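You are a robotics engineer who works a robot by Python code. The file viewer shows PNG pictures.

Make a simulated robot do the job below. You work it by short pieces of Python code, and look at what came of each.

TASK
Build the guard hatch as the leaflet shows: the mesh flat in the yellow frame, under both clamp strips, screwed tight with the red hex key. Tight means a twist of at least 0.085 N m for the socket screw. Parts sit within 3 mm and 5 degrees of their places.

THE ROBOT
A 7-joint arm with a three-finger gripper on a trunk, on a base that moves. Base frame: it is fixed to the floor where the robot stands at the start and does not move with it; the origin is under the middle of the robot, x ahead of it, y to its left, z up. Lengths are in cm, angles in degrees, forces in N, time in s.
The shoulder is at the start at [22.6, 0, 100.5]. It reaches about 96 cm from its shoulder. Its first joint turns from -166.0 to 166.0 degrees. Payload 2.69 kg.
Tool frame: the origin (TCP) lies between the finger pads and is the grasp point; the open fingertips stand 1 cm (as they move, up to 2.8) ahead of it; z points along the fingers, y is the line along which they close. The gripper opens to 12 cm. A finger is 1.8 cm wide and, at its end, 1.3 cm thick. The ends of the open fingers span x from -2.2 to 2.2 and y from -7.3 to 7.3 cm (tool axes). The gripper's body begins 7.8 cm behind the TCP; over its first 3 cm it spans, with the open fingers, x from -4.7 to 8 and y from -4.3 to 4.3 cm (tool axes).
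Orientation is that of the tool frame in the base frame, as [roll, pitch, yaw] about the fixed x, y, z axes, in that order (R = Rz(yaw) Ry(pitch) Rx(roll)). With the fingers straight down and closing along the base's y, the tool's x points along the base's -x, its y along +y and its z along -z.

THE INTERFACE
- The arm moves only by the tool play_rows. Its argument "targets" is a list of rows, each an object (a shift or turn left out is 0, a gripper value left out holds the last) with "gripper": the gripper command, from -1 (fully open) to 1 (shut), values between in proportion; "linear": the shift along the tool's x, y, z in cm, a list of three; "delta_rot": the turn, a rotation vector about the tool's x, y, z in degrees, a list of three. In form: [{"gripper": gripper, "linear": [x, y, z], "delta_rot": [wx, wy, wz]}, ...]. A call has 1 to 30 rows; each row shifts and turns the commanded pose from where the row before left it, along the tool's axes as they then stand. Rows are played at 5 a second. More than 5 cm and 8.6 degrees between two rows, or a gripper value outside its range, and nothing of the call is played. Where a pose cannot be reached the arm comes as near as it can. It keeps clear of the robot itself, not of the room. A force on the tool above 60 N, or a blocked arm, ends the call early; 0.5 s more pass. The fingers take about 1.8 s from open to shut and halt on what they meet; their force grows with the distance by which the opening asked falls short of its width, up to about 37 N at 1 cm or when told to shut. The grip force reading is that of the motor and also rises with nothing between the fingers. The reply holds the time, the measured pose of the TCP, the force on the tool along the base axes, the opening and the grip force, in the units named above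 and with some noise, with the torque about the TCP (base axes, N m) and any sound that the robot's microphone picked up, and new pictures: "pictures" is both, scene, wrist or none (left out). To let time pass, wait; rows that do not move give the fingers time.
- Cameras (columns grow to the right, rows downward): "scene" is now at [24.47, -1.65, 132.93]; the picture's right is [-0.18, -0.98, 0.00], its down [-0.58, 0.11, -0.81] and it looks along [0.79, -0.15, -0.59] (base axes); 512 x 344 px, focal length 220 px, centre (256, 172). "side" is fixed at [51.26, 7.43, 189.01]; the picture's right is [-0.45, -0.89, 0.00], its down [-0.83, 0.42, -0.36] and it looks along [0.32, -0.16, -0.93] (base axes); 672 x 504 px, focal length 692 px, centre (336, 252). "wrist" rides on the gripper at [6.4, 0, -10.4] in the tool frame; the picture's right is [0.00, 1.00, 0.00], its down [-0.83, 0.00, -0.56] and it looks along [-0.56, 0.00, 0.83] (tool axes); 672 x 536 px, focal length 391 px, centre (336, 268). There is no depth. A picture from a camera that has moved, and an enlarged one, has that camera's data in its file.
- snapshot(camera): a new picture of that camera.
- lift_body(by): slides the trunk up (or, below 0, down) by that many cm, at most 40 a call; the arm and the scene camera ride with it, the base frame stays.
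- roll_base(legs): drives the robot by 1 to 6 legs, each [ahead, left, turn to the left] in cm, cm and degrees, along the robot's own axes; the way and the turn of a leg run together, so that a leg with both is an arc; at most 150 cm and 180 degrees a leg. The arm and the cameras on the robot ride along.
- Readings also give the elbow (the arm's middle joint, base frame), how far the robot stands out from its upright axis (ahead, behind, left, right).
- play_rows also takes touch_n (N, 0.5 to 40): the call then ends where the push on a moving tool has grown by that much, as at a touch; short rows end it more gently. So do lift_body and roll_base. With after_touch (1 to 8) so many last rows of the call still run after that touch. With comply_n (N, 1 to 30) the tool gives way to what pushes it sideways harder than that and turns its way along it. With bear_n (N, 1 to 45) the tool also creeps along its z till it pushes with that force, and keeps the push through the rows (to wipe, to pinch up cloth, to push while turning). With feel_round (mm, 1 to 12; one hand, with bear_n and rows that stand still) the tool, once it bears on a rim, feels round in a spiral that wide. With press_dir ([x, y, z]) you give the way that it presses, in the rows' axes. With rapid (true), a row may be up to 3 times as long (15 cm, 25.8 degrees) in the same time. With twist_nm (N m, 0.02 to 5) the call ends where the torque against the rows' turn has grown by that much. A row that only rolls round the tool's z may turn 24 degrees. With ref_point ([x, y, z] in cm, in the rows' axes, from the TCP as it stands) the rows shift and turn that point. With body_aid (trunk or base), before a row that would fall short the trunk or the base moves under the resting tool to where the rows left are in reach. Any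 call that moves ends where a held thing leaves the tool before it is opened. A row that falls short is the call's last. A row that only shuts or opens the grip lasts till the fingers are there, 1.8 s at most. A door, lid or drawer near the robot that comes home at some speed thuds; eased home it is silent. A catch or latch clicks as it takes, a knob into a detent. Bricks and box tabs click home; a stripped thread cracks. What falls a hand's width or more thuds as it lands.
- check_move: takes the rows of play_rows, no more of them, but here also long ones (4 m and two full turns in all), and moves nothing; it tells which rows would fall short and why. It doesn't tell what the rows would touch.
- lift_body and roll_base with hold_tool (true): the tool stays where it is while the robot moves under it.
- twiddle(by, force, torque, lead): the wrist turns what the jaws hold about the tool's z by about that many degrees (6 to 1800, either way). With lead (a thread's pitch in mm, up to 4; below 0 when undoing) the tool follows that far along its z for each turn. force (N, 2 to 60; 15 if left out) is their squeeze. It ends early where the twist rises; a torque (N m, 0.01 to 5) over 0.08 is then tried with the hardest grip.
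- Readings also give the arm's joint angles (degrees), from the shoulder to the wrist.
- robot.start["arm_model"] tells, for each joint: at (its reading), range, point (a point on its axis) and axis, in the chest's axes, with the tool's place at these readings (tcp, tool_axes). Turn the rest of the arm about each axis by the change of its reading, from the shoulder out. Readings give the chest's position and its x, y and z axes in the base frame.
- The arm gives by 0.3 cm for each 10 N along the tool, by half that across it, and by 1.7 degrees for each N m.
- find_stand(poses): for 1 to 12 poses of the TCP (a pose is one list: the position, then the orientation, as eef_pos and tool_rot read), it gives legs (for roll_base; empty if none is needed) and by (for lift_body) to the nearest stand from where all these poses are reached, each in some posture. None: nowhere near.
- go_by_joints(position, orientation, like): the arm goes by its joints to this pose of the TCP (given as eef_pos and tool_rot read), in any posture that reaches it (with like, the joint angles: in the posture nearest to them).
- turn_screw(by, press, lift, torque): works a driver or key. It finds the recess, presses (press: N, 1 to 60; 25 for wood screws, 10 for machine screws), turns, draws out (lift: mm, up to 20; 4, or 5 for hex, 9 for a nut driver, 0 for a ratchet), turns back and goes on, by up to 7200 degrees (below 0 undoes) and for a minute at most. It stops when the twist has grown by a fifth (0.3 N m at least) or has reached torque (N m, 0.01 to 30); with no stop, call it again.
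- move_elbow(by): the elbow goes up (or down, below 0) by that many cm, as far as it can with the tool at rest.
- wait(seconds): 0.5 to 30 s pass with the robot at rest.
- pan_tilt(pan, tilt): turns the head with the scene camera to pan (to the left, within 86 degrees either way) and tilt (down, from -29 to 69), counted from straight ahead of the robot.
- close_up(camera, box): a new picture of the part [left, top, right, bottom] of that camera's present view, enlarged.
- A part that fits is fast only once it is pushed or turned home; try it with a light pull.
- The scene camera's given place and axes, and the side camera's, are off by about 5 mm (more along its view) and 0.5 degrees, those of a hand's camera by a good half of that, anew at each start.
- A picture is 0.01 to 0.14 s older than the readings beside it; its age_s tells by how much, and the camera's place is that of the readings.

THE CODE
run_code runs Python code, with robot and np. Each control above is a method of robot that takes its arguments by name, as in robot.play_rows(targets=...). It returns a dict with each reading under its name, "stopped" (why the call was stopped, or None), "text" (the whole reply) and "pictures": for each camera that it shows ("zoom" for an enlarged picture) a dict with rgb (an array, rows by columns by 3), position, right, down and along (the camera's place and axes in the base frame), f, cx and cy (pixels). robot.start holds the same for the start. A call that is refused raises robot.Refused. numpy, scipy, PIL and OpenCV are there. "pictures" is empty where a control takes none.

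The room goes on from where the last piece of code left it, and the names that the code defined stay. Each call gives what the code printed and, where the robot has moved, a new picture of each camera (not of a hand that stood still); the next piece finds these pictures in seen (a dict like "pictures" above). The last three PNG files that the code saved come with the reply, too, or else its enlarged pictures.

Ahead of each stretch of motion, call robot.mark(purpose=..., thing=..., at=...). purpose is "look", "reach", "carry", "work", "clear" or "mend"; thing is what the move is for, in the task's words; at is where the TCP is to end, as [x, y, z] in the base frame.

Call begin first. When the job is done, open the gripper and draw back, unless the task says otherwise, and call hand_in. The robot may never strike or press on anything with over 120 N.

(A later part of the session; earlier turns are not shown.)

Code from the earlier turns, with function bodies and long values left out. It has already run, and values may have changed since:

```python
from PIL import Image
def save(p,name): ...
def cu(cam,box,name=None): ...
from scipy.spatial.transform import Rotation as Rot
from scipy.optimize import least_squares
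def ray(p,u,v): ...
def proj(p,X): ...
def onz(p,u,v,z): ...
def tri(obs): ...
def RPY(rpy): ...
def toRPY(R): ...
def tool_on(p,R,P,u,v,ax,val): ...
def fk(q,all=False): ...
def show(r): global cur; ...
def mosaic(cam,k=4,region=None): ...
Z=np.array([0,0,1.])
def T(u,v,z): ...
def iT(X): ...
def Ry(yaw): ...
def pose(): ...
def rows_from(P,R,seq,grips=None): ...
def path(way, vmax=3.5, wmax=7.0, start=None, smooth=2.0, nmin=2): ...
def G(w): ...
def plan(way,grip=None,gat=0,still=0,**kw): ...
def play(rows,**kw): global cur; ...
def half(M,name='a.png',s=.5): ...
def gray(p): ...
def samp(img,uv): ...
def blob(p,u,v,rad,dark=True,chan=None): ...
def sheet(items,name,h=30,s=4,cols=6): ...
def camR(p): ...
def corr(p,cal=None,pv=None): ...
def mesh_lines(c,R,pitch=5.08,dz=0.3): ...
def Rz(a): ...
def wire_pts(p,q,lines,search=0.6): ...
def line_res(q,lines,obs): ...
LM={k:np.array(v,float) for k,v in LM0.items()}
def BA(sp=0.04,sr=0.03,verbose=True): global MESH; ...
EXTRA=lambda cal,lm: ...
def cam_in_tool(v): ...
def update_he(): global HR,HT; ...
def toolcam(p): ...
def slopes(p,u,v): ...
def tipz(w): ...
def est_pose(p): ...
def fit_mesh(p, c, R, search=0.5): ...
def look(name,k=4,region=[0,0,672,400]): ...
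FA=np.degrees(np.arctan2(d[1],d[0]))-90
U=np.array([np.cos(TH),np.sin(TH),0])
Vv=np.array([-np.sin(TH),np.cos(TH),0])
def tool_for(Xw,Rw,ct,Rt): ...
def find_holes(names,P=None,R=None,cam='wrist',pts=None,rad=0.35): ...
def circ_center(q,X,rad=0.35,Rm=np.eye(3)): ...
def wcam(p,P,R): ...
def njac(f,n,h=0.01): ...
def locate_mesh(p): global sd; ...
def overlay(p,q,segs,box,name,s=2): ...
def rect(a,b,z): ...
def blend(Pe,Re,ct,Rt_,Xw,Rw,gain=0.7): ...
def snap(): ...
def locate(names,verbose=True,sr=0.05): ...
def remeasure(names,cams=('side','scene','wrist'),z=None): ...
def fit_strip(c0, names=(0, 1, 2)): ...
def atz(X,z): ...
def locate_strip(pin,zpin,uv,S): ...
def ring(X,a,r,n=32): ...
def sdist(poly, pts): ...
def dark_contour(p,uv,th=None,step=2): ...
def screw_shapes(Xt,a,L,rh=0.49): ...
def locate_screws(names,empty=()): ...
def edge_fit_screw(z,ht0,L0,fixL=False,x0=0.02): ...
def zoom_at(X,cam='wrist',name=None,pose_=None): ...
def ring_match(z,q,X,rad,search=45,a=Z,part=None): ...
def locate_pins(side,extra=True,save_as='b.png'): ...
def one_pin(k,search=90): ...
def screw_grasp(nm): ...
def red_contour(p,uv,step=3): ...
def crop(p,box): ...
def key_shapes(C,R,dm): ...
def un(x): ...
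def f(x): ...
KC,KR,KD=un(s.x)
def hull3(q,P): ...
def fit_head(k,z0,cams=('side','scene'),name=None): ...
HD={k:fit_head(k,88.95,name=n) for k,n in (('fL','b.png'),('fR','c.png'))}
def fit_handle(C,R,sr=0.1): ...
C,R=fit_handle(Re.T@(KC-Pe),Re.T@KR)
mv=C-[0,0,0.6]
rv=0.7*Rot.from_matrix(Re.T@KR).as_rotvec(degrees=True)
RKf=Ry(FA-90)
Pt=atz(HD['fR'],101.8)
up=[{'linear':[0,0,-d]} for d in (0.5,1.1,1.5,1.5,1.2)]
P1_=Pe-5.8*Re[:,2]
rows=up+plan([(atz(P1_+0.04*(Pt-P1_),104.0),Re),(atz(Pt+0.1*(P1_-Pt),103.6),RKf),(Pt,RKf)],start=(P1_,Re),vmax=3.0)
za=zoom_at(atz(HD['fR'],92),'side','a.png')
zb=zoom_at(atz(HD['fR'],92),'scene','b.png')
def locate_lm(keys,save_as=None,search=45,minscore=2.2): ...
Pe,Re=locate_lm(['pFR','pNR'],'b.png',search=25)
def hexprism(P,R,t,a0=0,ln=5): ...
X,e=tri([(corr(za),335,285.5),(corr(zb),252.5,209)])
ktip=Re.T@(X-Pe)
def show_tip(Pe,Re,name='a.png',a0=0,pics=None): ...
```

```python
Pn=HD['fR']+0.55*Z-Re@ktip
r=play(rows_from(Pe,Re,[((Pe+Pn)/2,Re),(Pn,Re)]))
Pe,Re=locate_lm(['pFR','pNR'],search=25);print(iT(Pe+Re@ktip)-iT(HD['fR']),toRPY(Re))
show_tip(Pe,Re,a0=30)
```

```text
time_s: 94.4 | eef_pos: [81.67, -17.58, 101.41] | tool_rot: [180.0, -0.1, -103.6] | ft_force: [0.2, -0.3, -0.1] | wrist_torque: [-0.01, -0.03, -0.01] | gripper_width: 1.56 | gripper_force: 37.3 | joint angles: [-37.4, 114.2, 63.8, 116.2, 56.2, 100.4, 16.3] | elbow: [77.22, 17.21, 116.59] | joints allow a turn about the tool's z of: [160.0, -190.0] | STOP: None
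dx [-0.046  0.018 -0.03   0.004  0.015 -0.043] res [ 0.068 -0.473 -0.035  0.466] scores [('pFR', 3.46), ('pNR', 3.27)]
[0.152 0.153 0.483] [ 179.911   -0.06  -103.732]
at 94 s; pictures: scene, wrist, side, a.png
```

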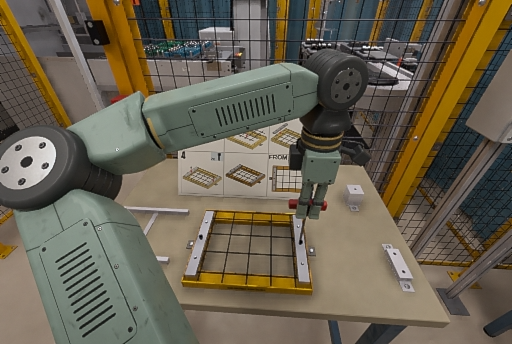

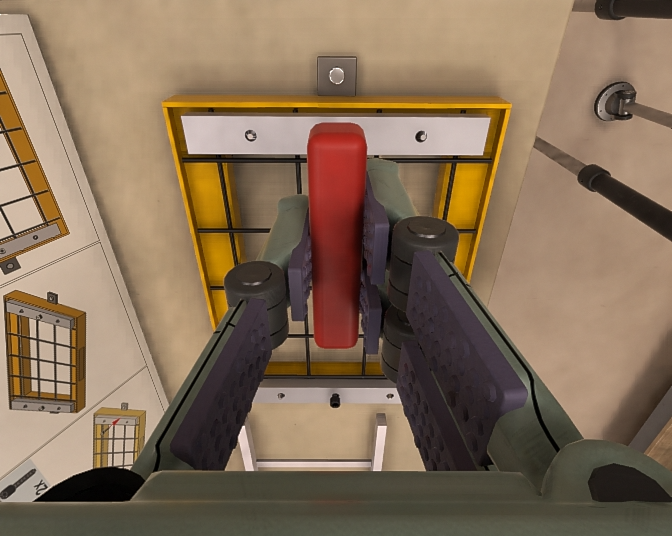

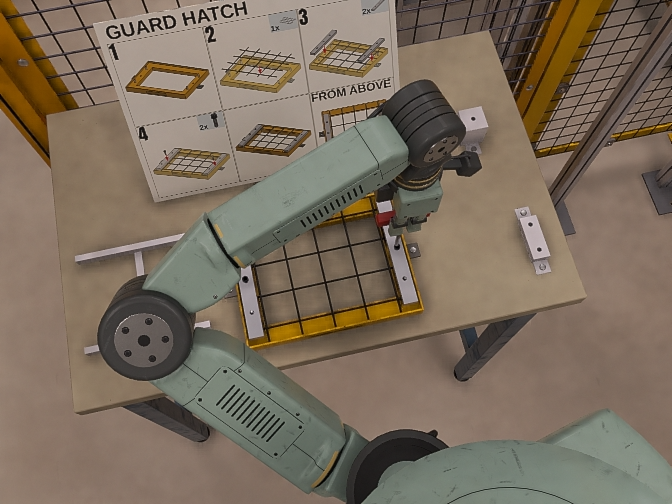

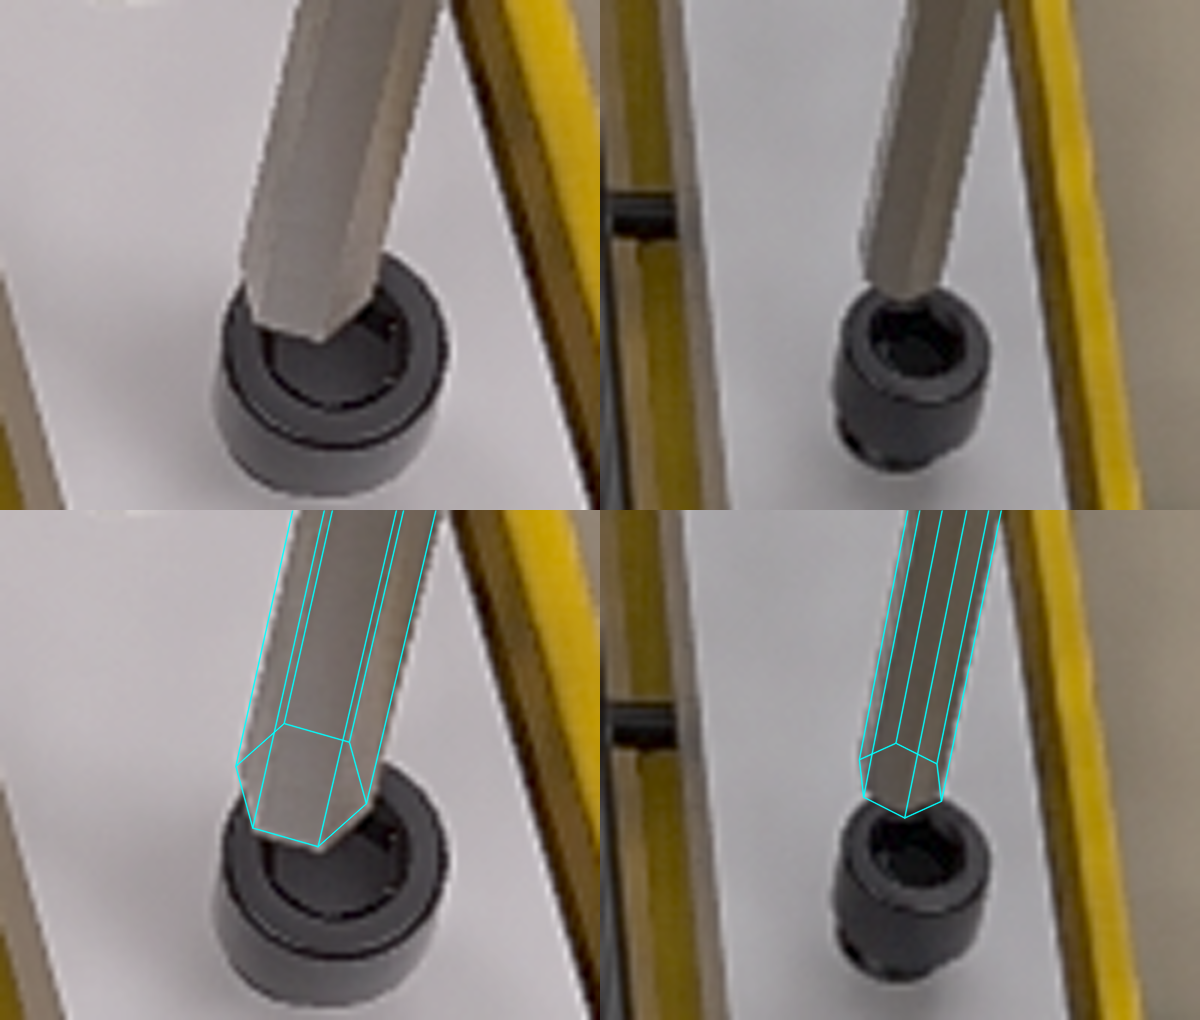

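```python
ktip=np.array([0.02,-0.105,11.92])
r=play(rows_from(Pe,Re,[(Pe-0.105*U-0.105*Vv,Re)]))
Pe,Re=locate_lm(['pFR','pNR'],search=25);off=iT(Pe+Re@ktip)-iT(HD['fR']);print(off,toRPY(Re))
show_tip(Pe,Re,a0=30)
```

```text
time_s: 94.8 | eef_pos: [81.7, -17.67, 101.35] | tool_rot: [-179.9, -0.1, -103.6] | ft_force: [-0.4, 0.1, 0.4] | wrist_torque: [0.0, -0.01, 0.0] | gripper_width: 1.56 | gripper_force: 37.0 | joint angles: [-37.3, 114.3, 63.7, 116.3, 56.1, 100.4, 16.0] | elbow: [77.25, 17.11, 116.4] | joints allow a turn about the tool's z of: [160.0, -190.0] | STOP: None
dx [ 0.029 -0.087  0.004 -0.007 -0.004  0.005] res [-0.054  0.035  0.022 -0.075] scores [('pFR', 3.46), ('pNR', 3.36)]
[0.04  0.046 0.572] [-179.958   -0.025 -103.696]
at 95 s; pictures: scene, wrist, side, a.png
```

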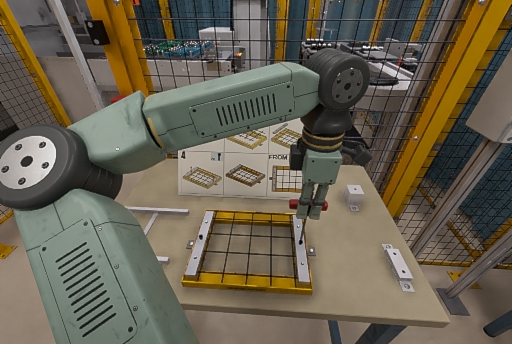

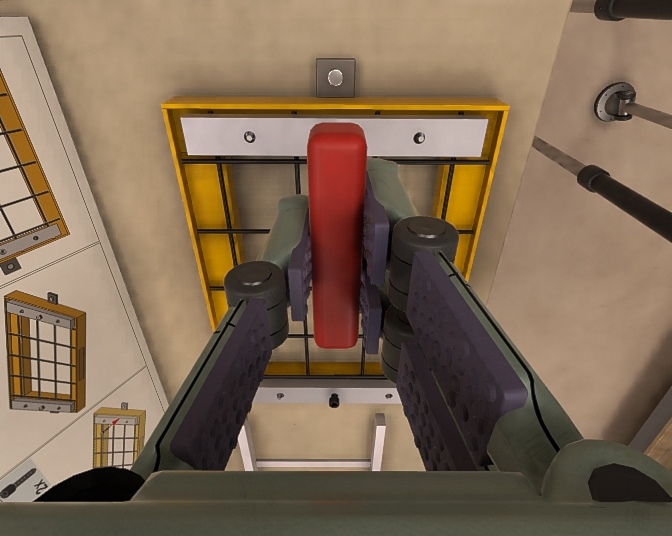

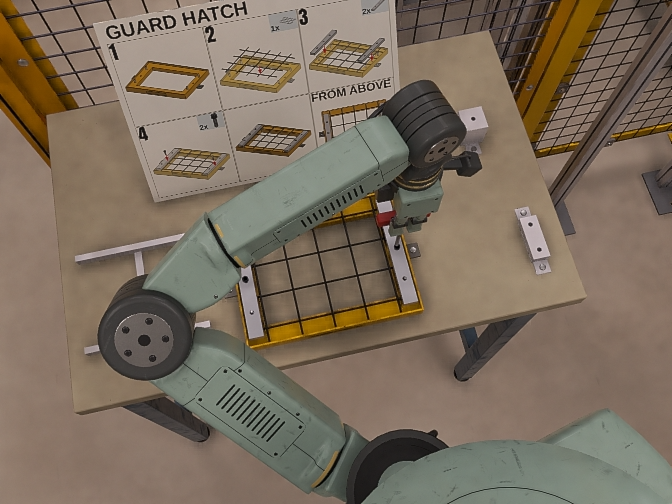

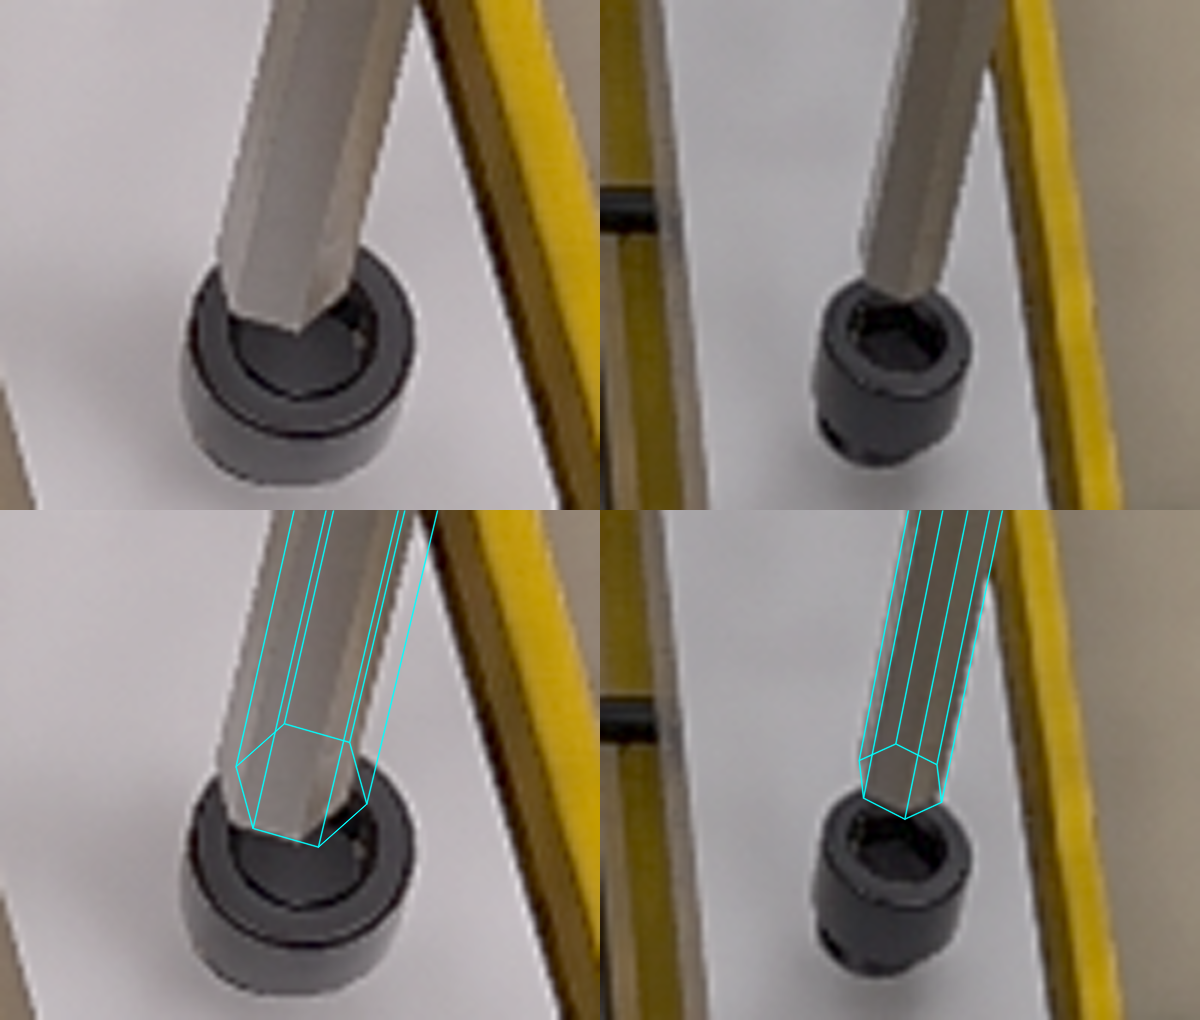

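```python
robot.mark(purpose='work',thing='socket screw',at=[float(x) for x in atz(Pe,100.2)])
r=robot.turn_screw(by=2400,press=10,lift=5,torque=0.17);show(r);print(r['stopped'])
Pe,Re=est_pose(snap());print(iT(Pe+Re@ktip)-iT(HD['fR']),toRPY(Re))
za=zoom_at(atz(HD['fR'],89),'side','a.png');zb=zoom_at(atz(HD['fR'],89),'scene','b.png')
```

```text
time_s: 157.9
eef_pos: [81.75, -17.85, 101.17]
tool_rot: [179.5, -0.2, 139.0]
ft_force: [0.6, -0.1, 0.1]
wrist_torque: [0.0, 0.0, -0.01]
gripper_width: 1.56
gripper_force: 36.9
joint angles: [-27.4, 98.6, 55.6, 116.5, 64.9, 116.2, 123.7]
elbow: [82.42, 13.87, 107.47]
trunk travel left (down, up): [-58.0, 3.3]
robot x, y, heading: [27.15, 0.48, 0.2]
stands out: [62.8, 30.6, 30.6, 30.6]
chest position: [39.72, 0.07, 100.3]
chest axes: [[1.0, 0.0043, 0.0], [-0.0043, 1.0, 0.0], [0.0, 0.0, 1.0]]
head pan, tilt: [-10.6, 36.4]
turned: 727.0
None
[-0.009 -0.127  0.279] [179.528  -0.185 138.888]
at 158 s; pictures: scene, wrist, side, a.png, b.png
```

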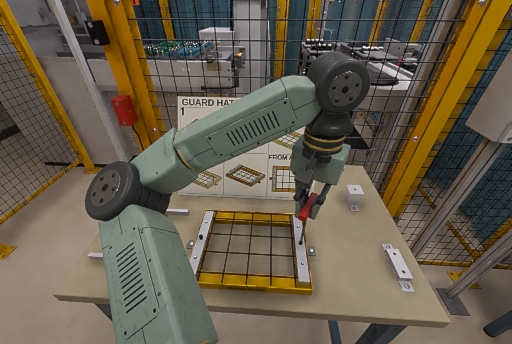

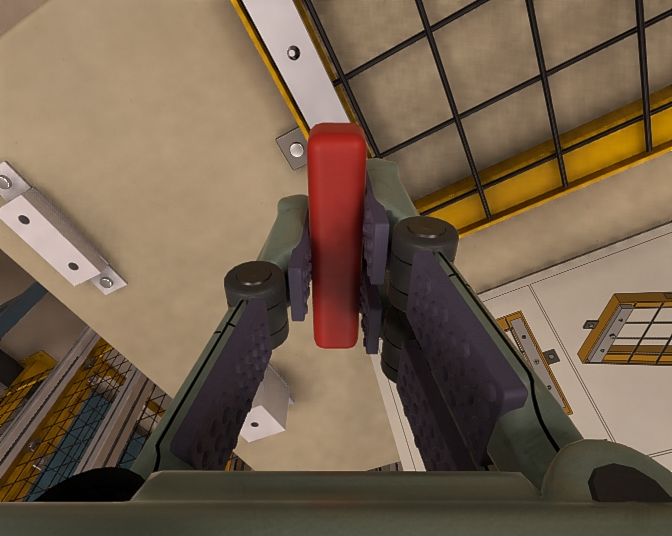

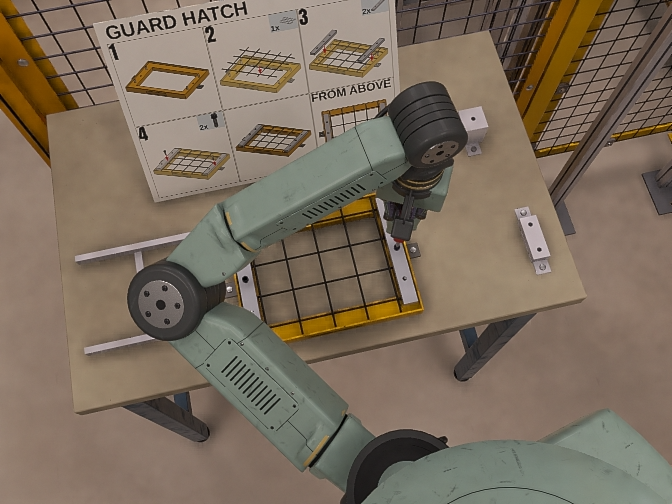

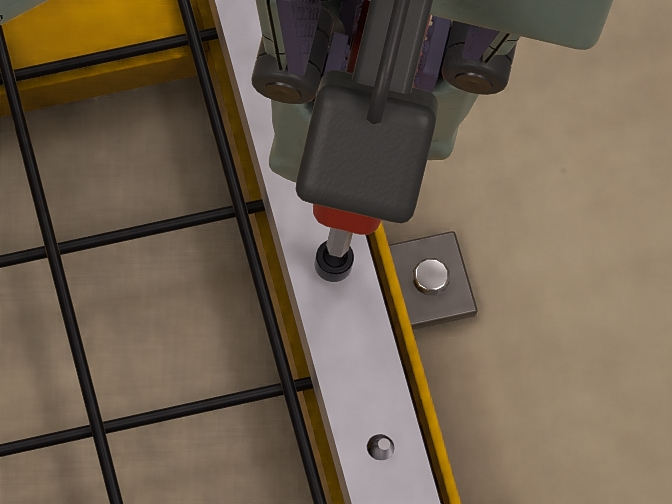

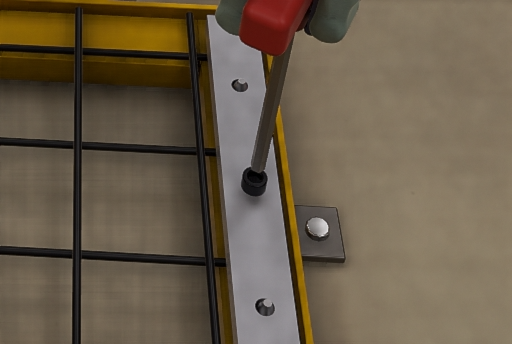

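```python
def head_z(k,z0,name='b.png',cams=('scene','side')):
    # height of the head from the lower part of its outline, on the hole's axis
    out=[];ims=[]
    for cam in cams:
        X=atz(HD[k],z0);p=zoom_at(X,cam);q=corr(p)
        pin='pN'+k[1];uvp,sp=ring_match(p,q,LM[pin],0.15,search=4);q=dict(q);dd=uvp-proj(q,LM[pin])
        if cam=='scene': q['cx']+=dd[0];q['cy']+=dd[1]
        c=dark_contour(p,proj(q,X-0.3*Z),th=80,step=1);c=c[c[:,1]>proj(q,X)[1]]
        f=lambda x:sdist(proj(q,screw_shapes(X+x[0]*Z,Z,0.7,rh=0.485)[0]),c)+0.25
        s=least_squares(f,[0.],jac=njac(f,1,0.003),loss='cauchy');out.append((cam,round(z0+s.x[0],3),dd,round(float(np.median(np.abs(s.fun))),2)))
        u,v=proj(q,X).astype(int);p2=dict(p);p2['rgb']=(255*(np.asarray(p['rgb'])/255.)**0.65).astype(np.uint8)
        ims.append(overlay(p2,q,[hull3(q,screw_shapes(X+s.x[0]*Z,Z,0.7,rh=0.485)[0])],[u-45,v-45,u+45,v+45],None,5))
    Image.fromarray(np.hstack(ims)).save(name);print(out);return out
head_z('fR',88.77)
Pe,Re=locate_lm(['pNR'],search=35);off=iT(Pe+Re@ktip)-iT(HD['fR']);print(off,toRPY(Re))
show_tip(Pe,Re,a0=30)
```

```text
[('scene', np.float64(86.522), array([0.8, 0.4]), 105.82), ('side', np.float64(88.723), array([ 1.4, -1.4]), 0.3)]
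dx [-0.083  0.094 -0.011  0.007  0.006 -0.002] res [ 0.009 -0.063] scores [('pNR', 3.09)]
[-0.114 -0.054  0.268] [179.527  -0.194 138.886]
at 158 s; pictures: b.png, a.png
```

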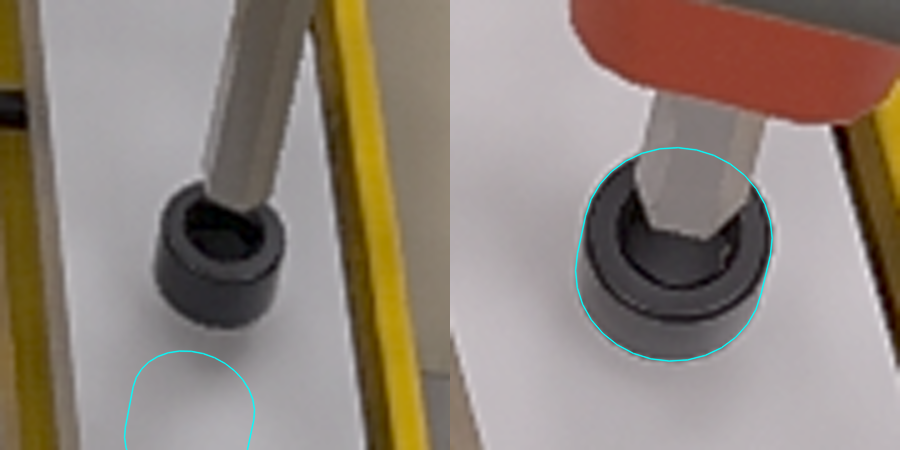

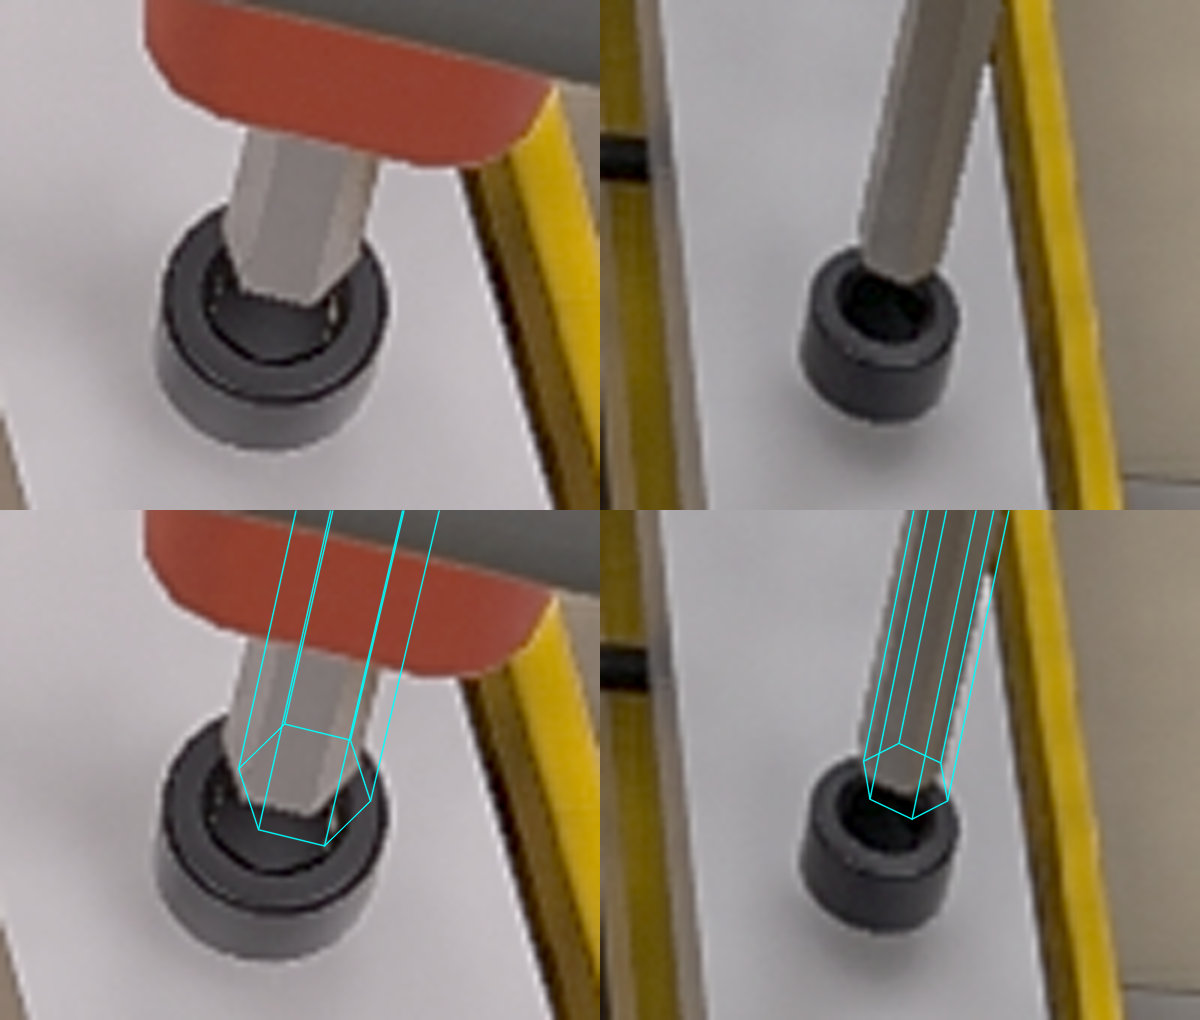

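```python
r=robot.turn_screw(by=1800,press=10,lift=5,torque=0.17);show(r);print(r['stopped'])
Pe,Re=est_pose(snap());print(iT(Pe+Re@ktip)-iT(HD['fR']),toRPY(Re))
head_z('fR',88.55,cams=('side',))
show_tip(Pe,Re,a0=30)
```

```text
time_s: 199.6
eef_pos: [81.77, -17.75, 99.93]
tool_rot: [179.8, -0.2, -101.7]
ft_force: [0.0, 0.6, -0.2]
wrist_torque: [-0.02, -0.01, -0.03]
gripper_width: 1.56
gripper_force: 37.3
joint angles: [-27.8, 97.0, 55.9, 117.5, 65.8, 115.7, 4.5]
elbow: [82.67, 14.24, 106.57]
trunk travel left (down, up): [-57.8, 3.5]
robot x, y, heading: [27.16, 0.48, 0.2]
stands out: [62.9, 30.6, 30.6, 30.6]
chest position: [39.83, -0.03, 100.05]
chest axes: [[1.0, 0.0042, 0.0001], [-0.0042, 1.0, 0.0], [-0.0001, 0.0, 1.0]]
head pan, tilt: [-10.6, 36.4]
turned: 831.0
stopped: the twist has grown
the twist has grown
[ 0.125  0.047 -1.011] [ 179.904   -0.184 -101.659]
[('side', np.float64(88.514), array([ 1.4, -1.2]), 0.72)]
at 200 s; pictures: scene, wrist, side, b.png, a.png
```

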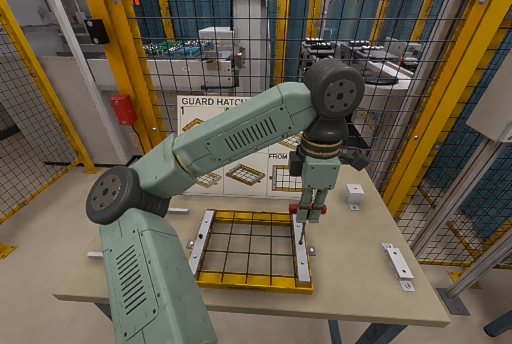

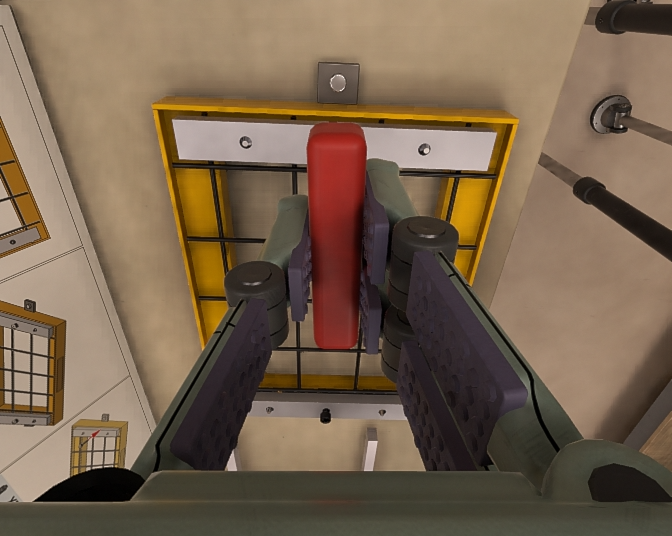

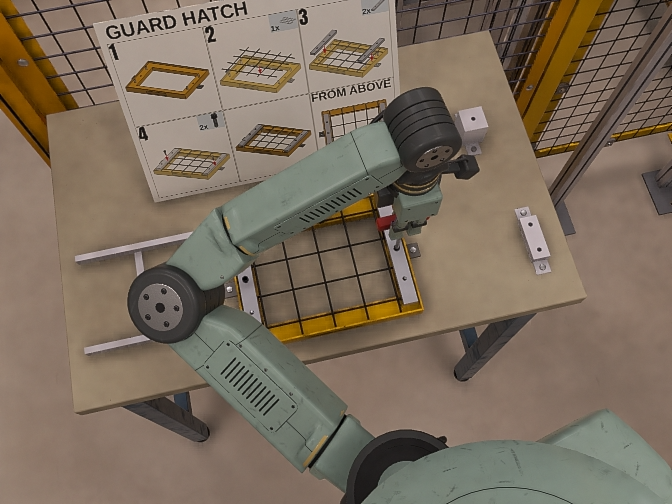

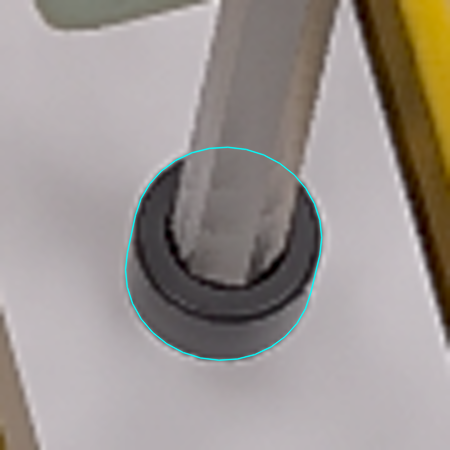

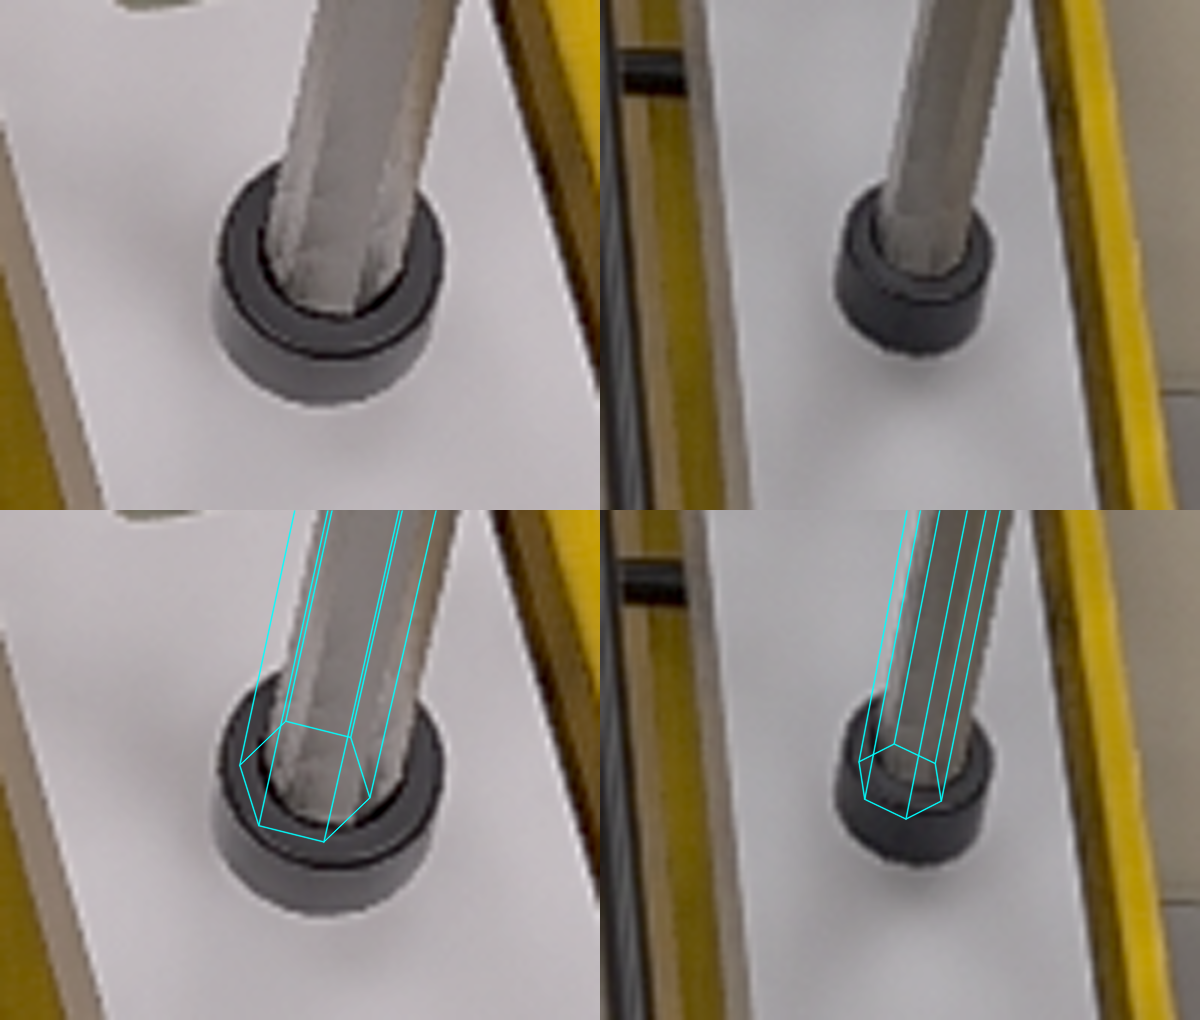

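```python
rows=[{'delta_rot':[0,0,1.0]}]*22
r=play(rows,twist_nm=0.14,ref_point=[0.0,-0.05,11.9])
print(r.get('sound'),[k for k in r if k not in ('text','pictures')])
```

```text
time_s: 201.1 | eef_pos: [81.8, -17.74, 99.93] | tool_rot: [179.8, -0.4, -105.2] | ft_force: [-0.5, 0.1, -0.6] | wrist_torque: [0.05, 0.03, 0.0] | gripper_width: 1.56 | gripper_force: 37.6 | joint angles: [-30.8, 101.7, 58.8, 117.4, 63.4, 110.8, 10.6] | elbow: [81.29, 15.39, 109.4] | joints allow a turn about the tool's z of: [160.0, -190.0] | stopped in row 6: the torque grew by the amount asked; the commanded pose is now the measured one | STOP: stopped in row 6: the torque grew by the amount asked; the commanded pose is now the measured one
None ['stopped', 'time_s', 'eef_pos', 'tool_rot', 'ft_force', 'wrist_torque', 'gripper_width', 'gripper_force', 'joint angles', 'elbow', "joints allow a turn about the tool's z of", 'trunk travel left (down, up)', 'robot x, y, heading', 'stands out', 'chest position', 'chest axes', 'head pan, tilt', 'stopped in row 6']
at 201 s; pictures: scene, wrist, side
```

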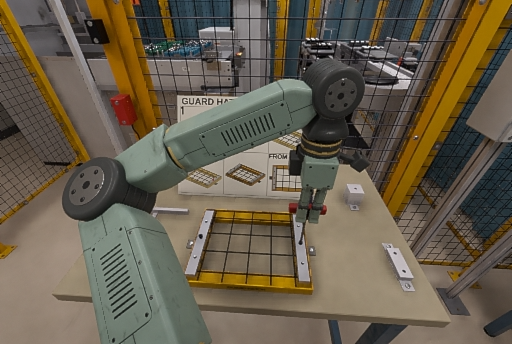

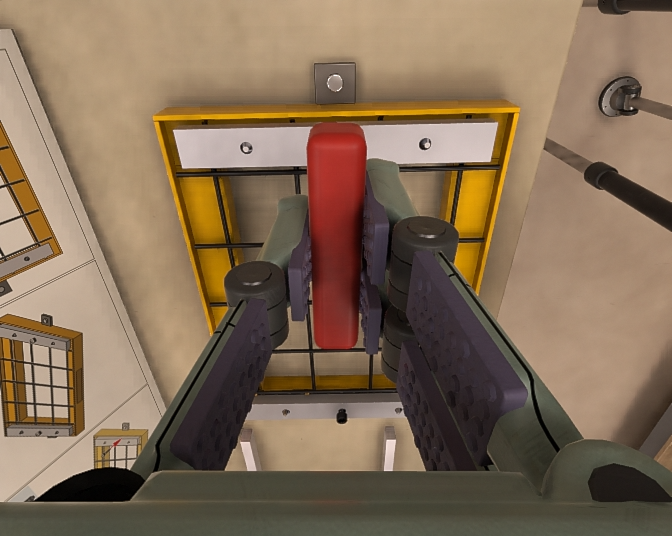

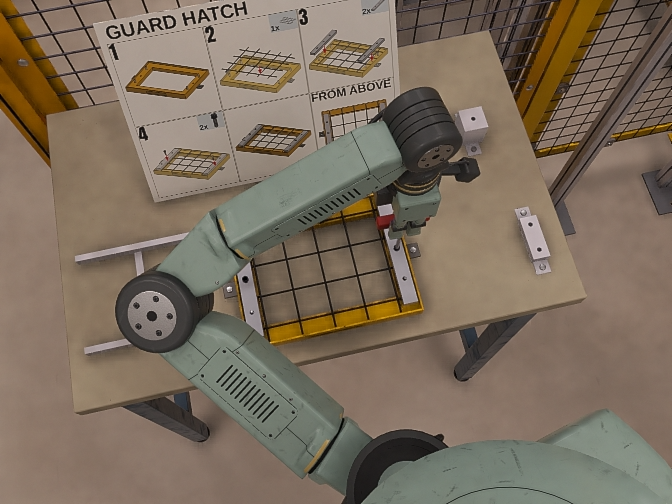

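```python
Pe,Re=locate_lm(['pFR','pNR'],search=30)
print('socket axis in tool',Re.T@(atz(HD['fR'],88.2)-Pe))
ktip=np.array([0.02,-0.05,11.85])
Pt=HD['fL']+0.65*Z-RKf@ktip
robot.mark(purpose='carry',thing='red hex key',at=[float(x) for x in Pt])
up=[{'linear':[0,0,-d]} for d in (0.35,0.7)]
P1_=Pe-1.05*Re[:,2]
rows=up+plan([(atz(P1_+0.04*(Pt-P1_),102.8),RKf),(atz(Pt+0.04*(P1_-Pt),103.0),RKf),(Pt+0.3*Z,RKf)],start=(P1_,Re),vmax=2.8)+[{'linear':[0,0,0.3]}]
r=play(rows)
Pe,Re=locate_lm(['pFL','pNL'],search=30);off=iT(Pe+Re@ktip)-iT(HD['fL']);print(off,toRPY(Re))
show_tip(Pe,Re,a0=30)
zR=zoom_at(atz(LM['fR'],88.5),'scene','b.png')
```

```text
dx [ 0.007  0.044 -0.131  0.002 -0.003  0.009] res [ 0.183  0.08  -0.18  -0.097] scores [('pFR', 3.46), ('pNR', 3.43)]
socket axis in tool [-0.008  0.006 11.754]
time_s: 204.2 | eef_pos: [87.32, 5.44, 101.38] | tool_rot: [180.0, 0.2, -103.9] | ft_force: [-0.3, 0.6, 0.2] | wrist_torque: [0.01, -0.01, 0.03] | gripper_width: 1.56 | gripper_force: 37.0 | joint angles: [-69.2, 107.7, 61.2, 113.8, 61.1, 107.4, 50.6] | elbow: [64.77, 30.76, 112.65] | joints allow a turn about the tool's z of: [120.0, -50.0] | STOP: None
dx [-0.056 -0.071  0.006 -0.004  0.008 -0.014] res [-0.031 -0.178  0.056  0.135] scores [('pFL', 3.24), ('pNL', 3.3)]
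[-0.003  0.017  0.6  ] [-179.943    0.224 -103.94 ]
at 204 s; pictures: scene, wrist, side, a.png, b.png
```

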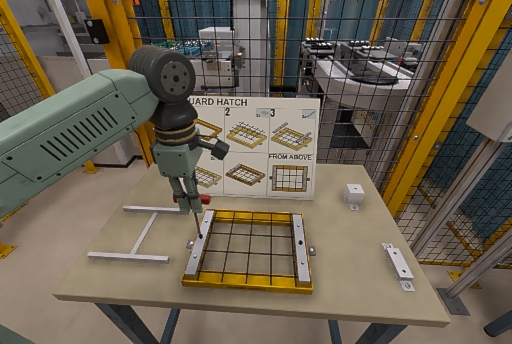

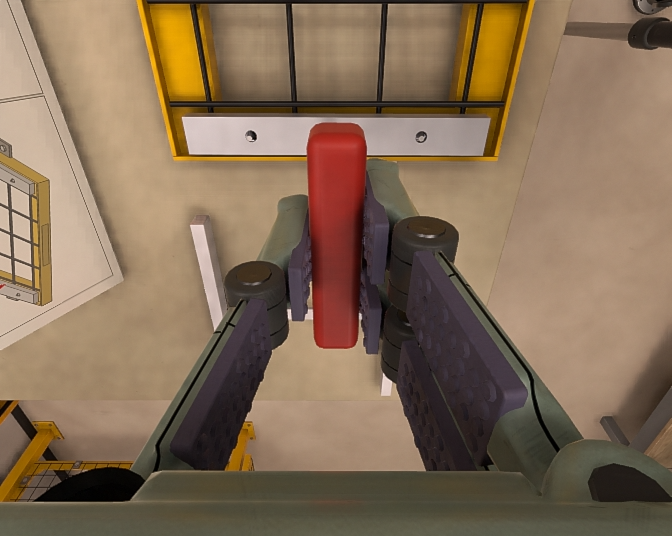

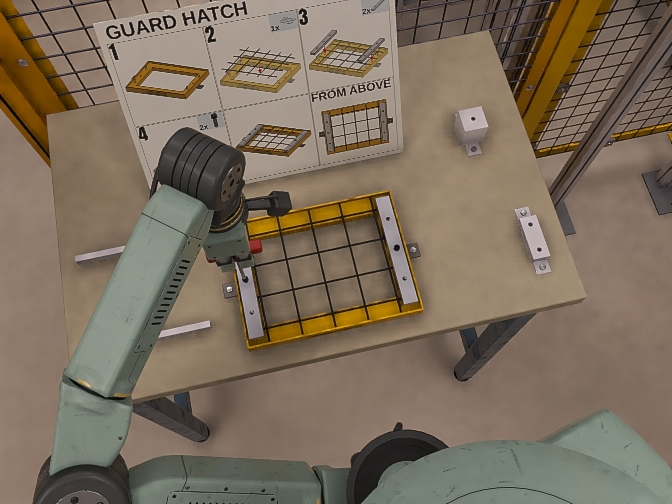

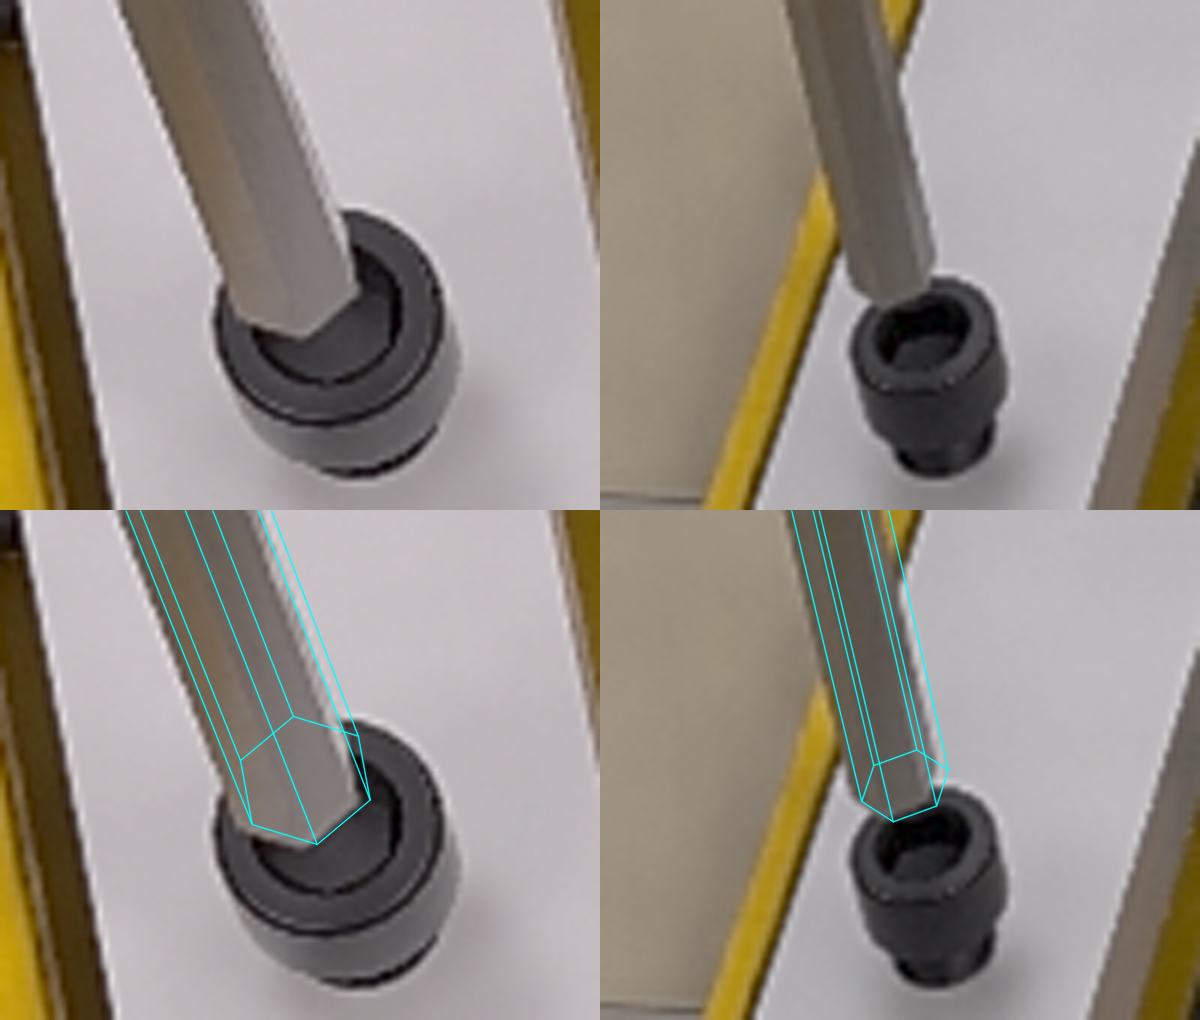

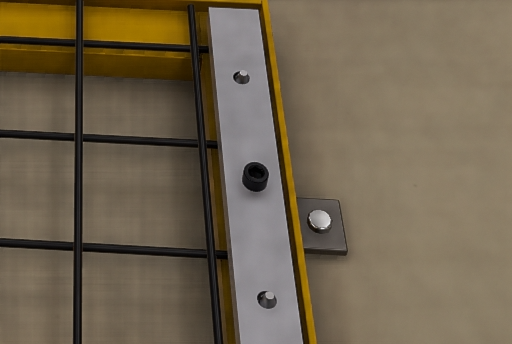

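```python
robot.mark(purpose='work',thing='socket screw',at=[float(x) for x in atz(Pe,100.0)])
r=robot.turn_screw(by=2400,press=10,lift=5,torque=0.17);show(r);print(r['stopped'])
Pe,Re=est_pose(snap());print(iT(Pe+Re@ktip)-iT(HD['fL']),toRPY(Re))
head_z('fL',88.75,cams=('side',))
show_tip(Pe,Re,a0=30)
```

```text
time_s: 243.6
eef_pos: [87.22, 5.33, 100.58]
tool_rot: [179.3, -0.4, 129.2]
ft_force: [-0.1, 2.3, 4.8]
wrist_torque: [0.25, -0.04, 0.02]
gripper_width: 1.56
gripper_force: 37.3
joint angles: [-65.4, 101.1, 58.2, 114.9, 65.5, 113.3, 173.5]
elbow: [66.51, 31.09, 108.9]
trunk travel left (down, up): [-57.7, 3.6]
robot x, y, heading: [27.15, 0.48, 0.2]
stands out: [64.9, 30.6, 37.5, 30.6]
chest position: [39.81, -0.02, 100.01]
chest axes: [[1.0, 0.0043, 0.0004], [-0.0043, 1.0, -0.0001], [-0.0004, 0.0001, 1.0]]
head pan, tilt: [-10.6, 36.4]
turned: 0.0
stopped: the arm has no room here
the arm has no room here
[ 0.019 -0.13  -0.239] [179.287  -0.434 129.148]
[('side', np.float64(88.748), array([-0.2, -0.2]), 203.2)]
at 244 s; pictures: scene, wrist, side, b.png, a.png
```

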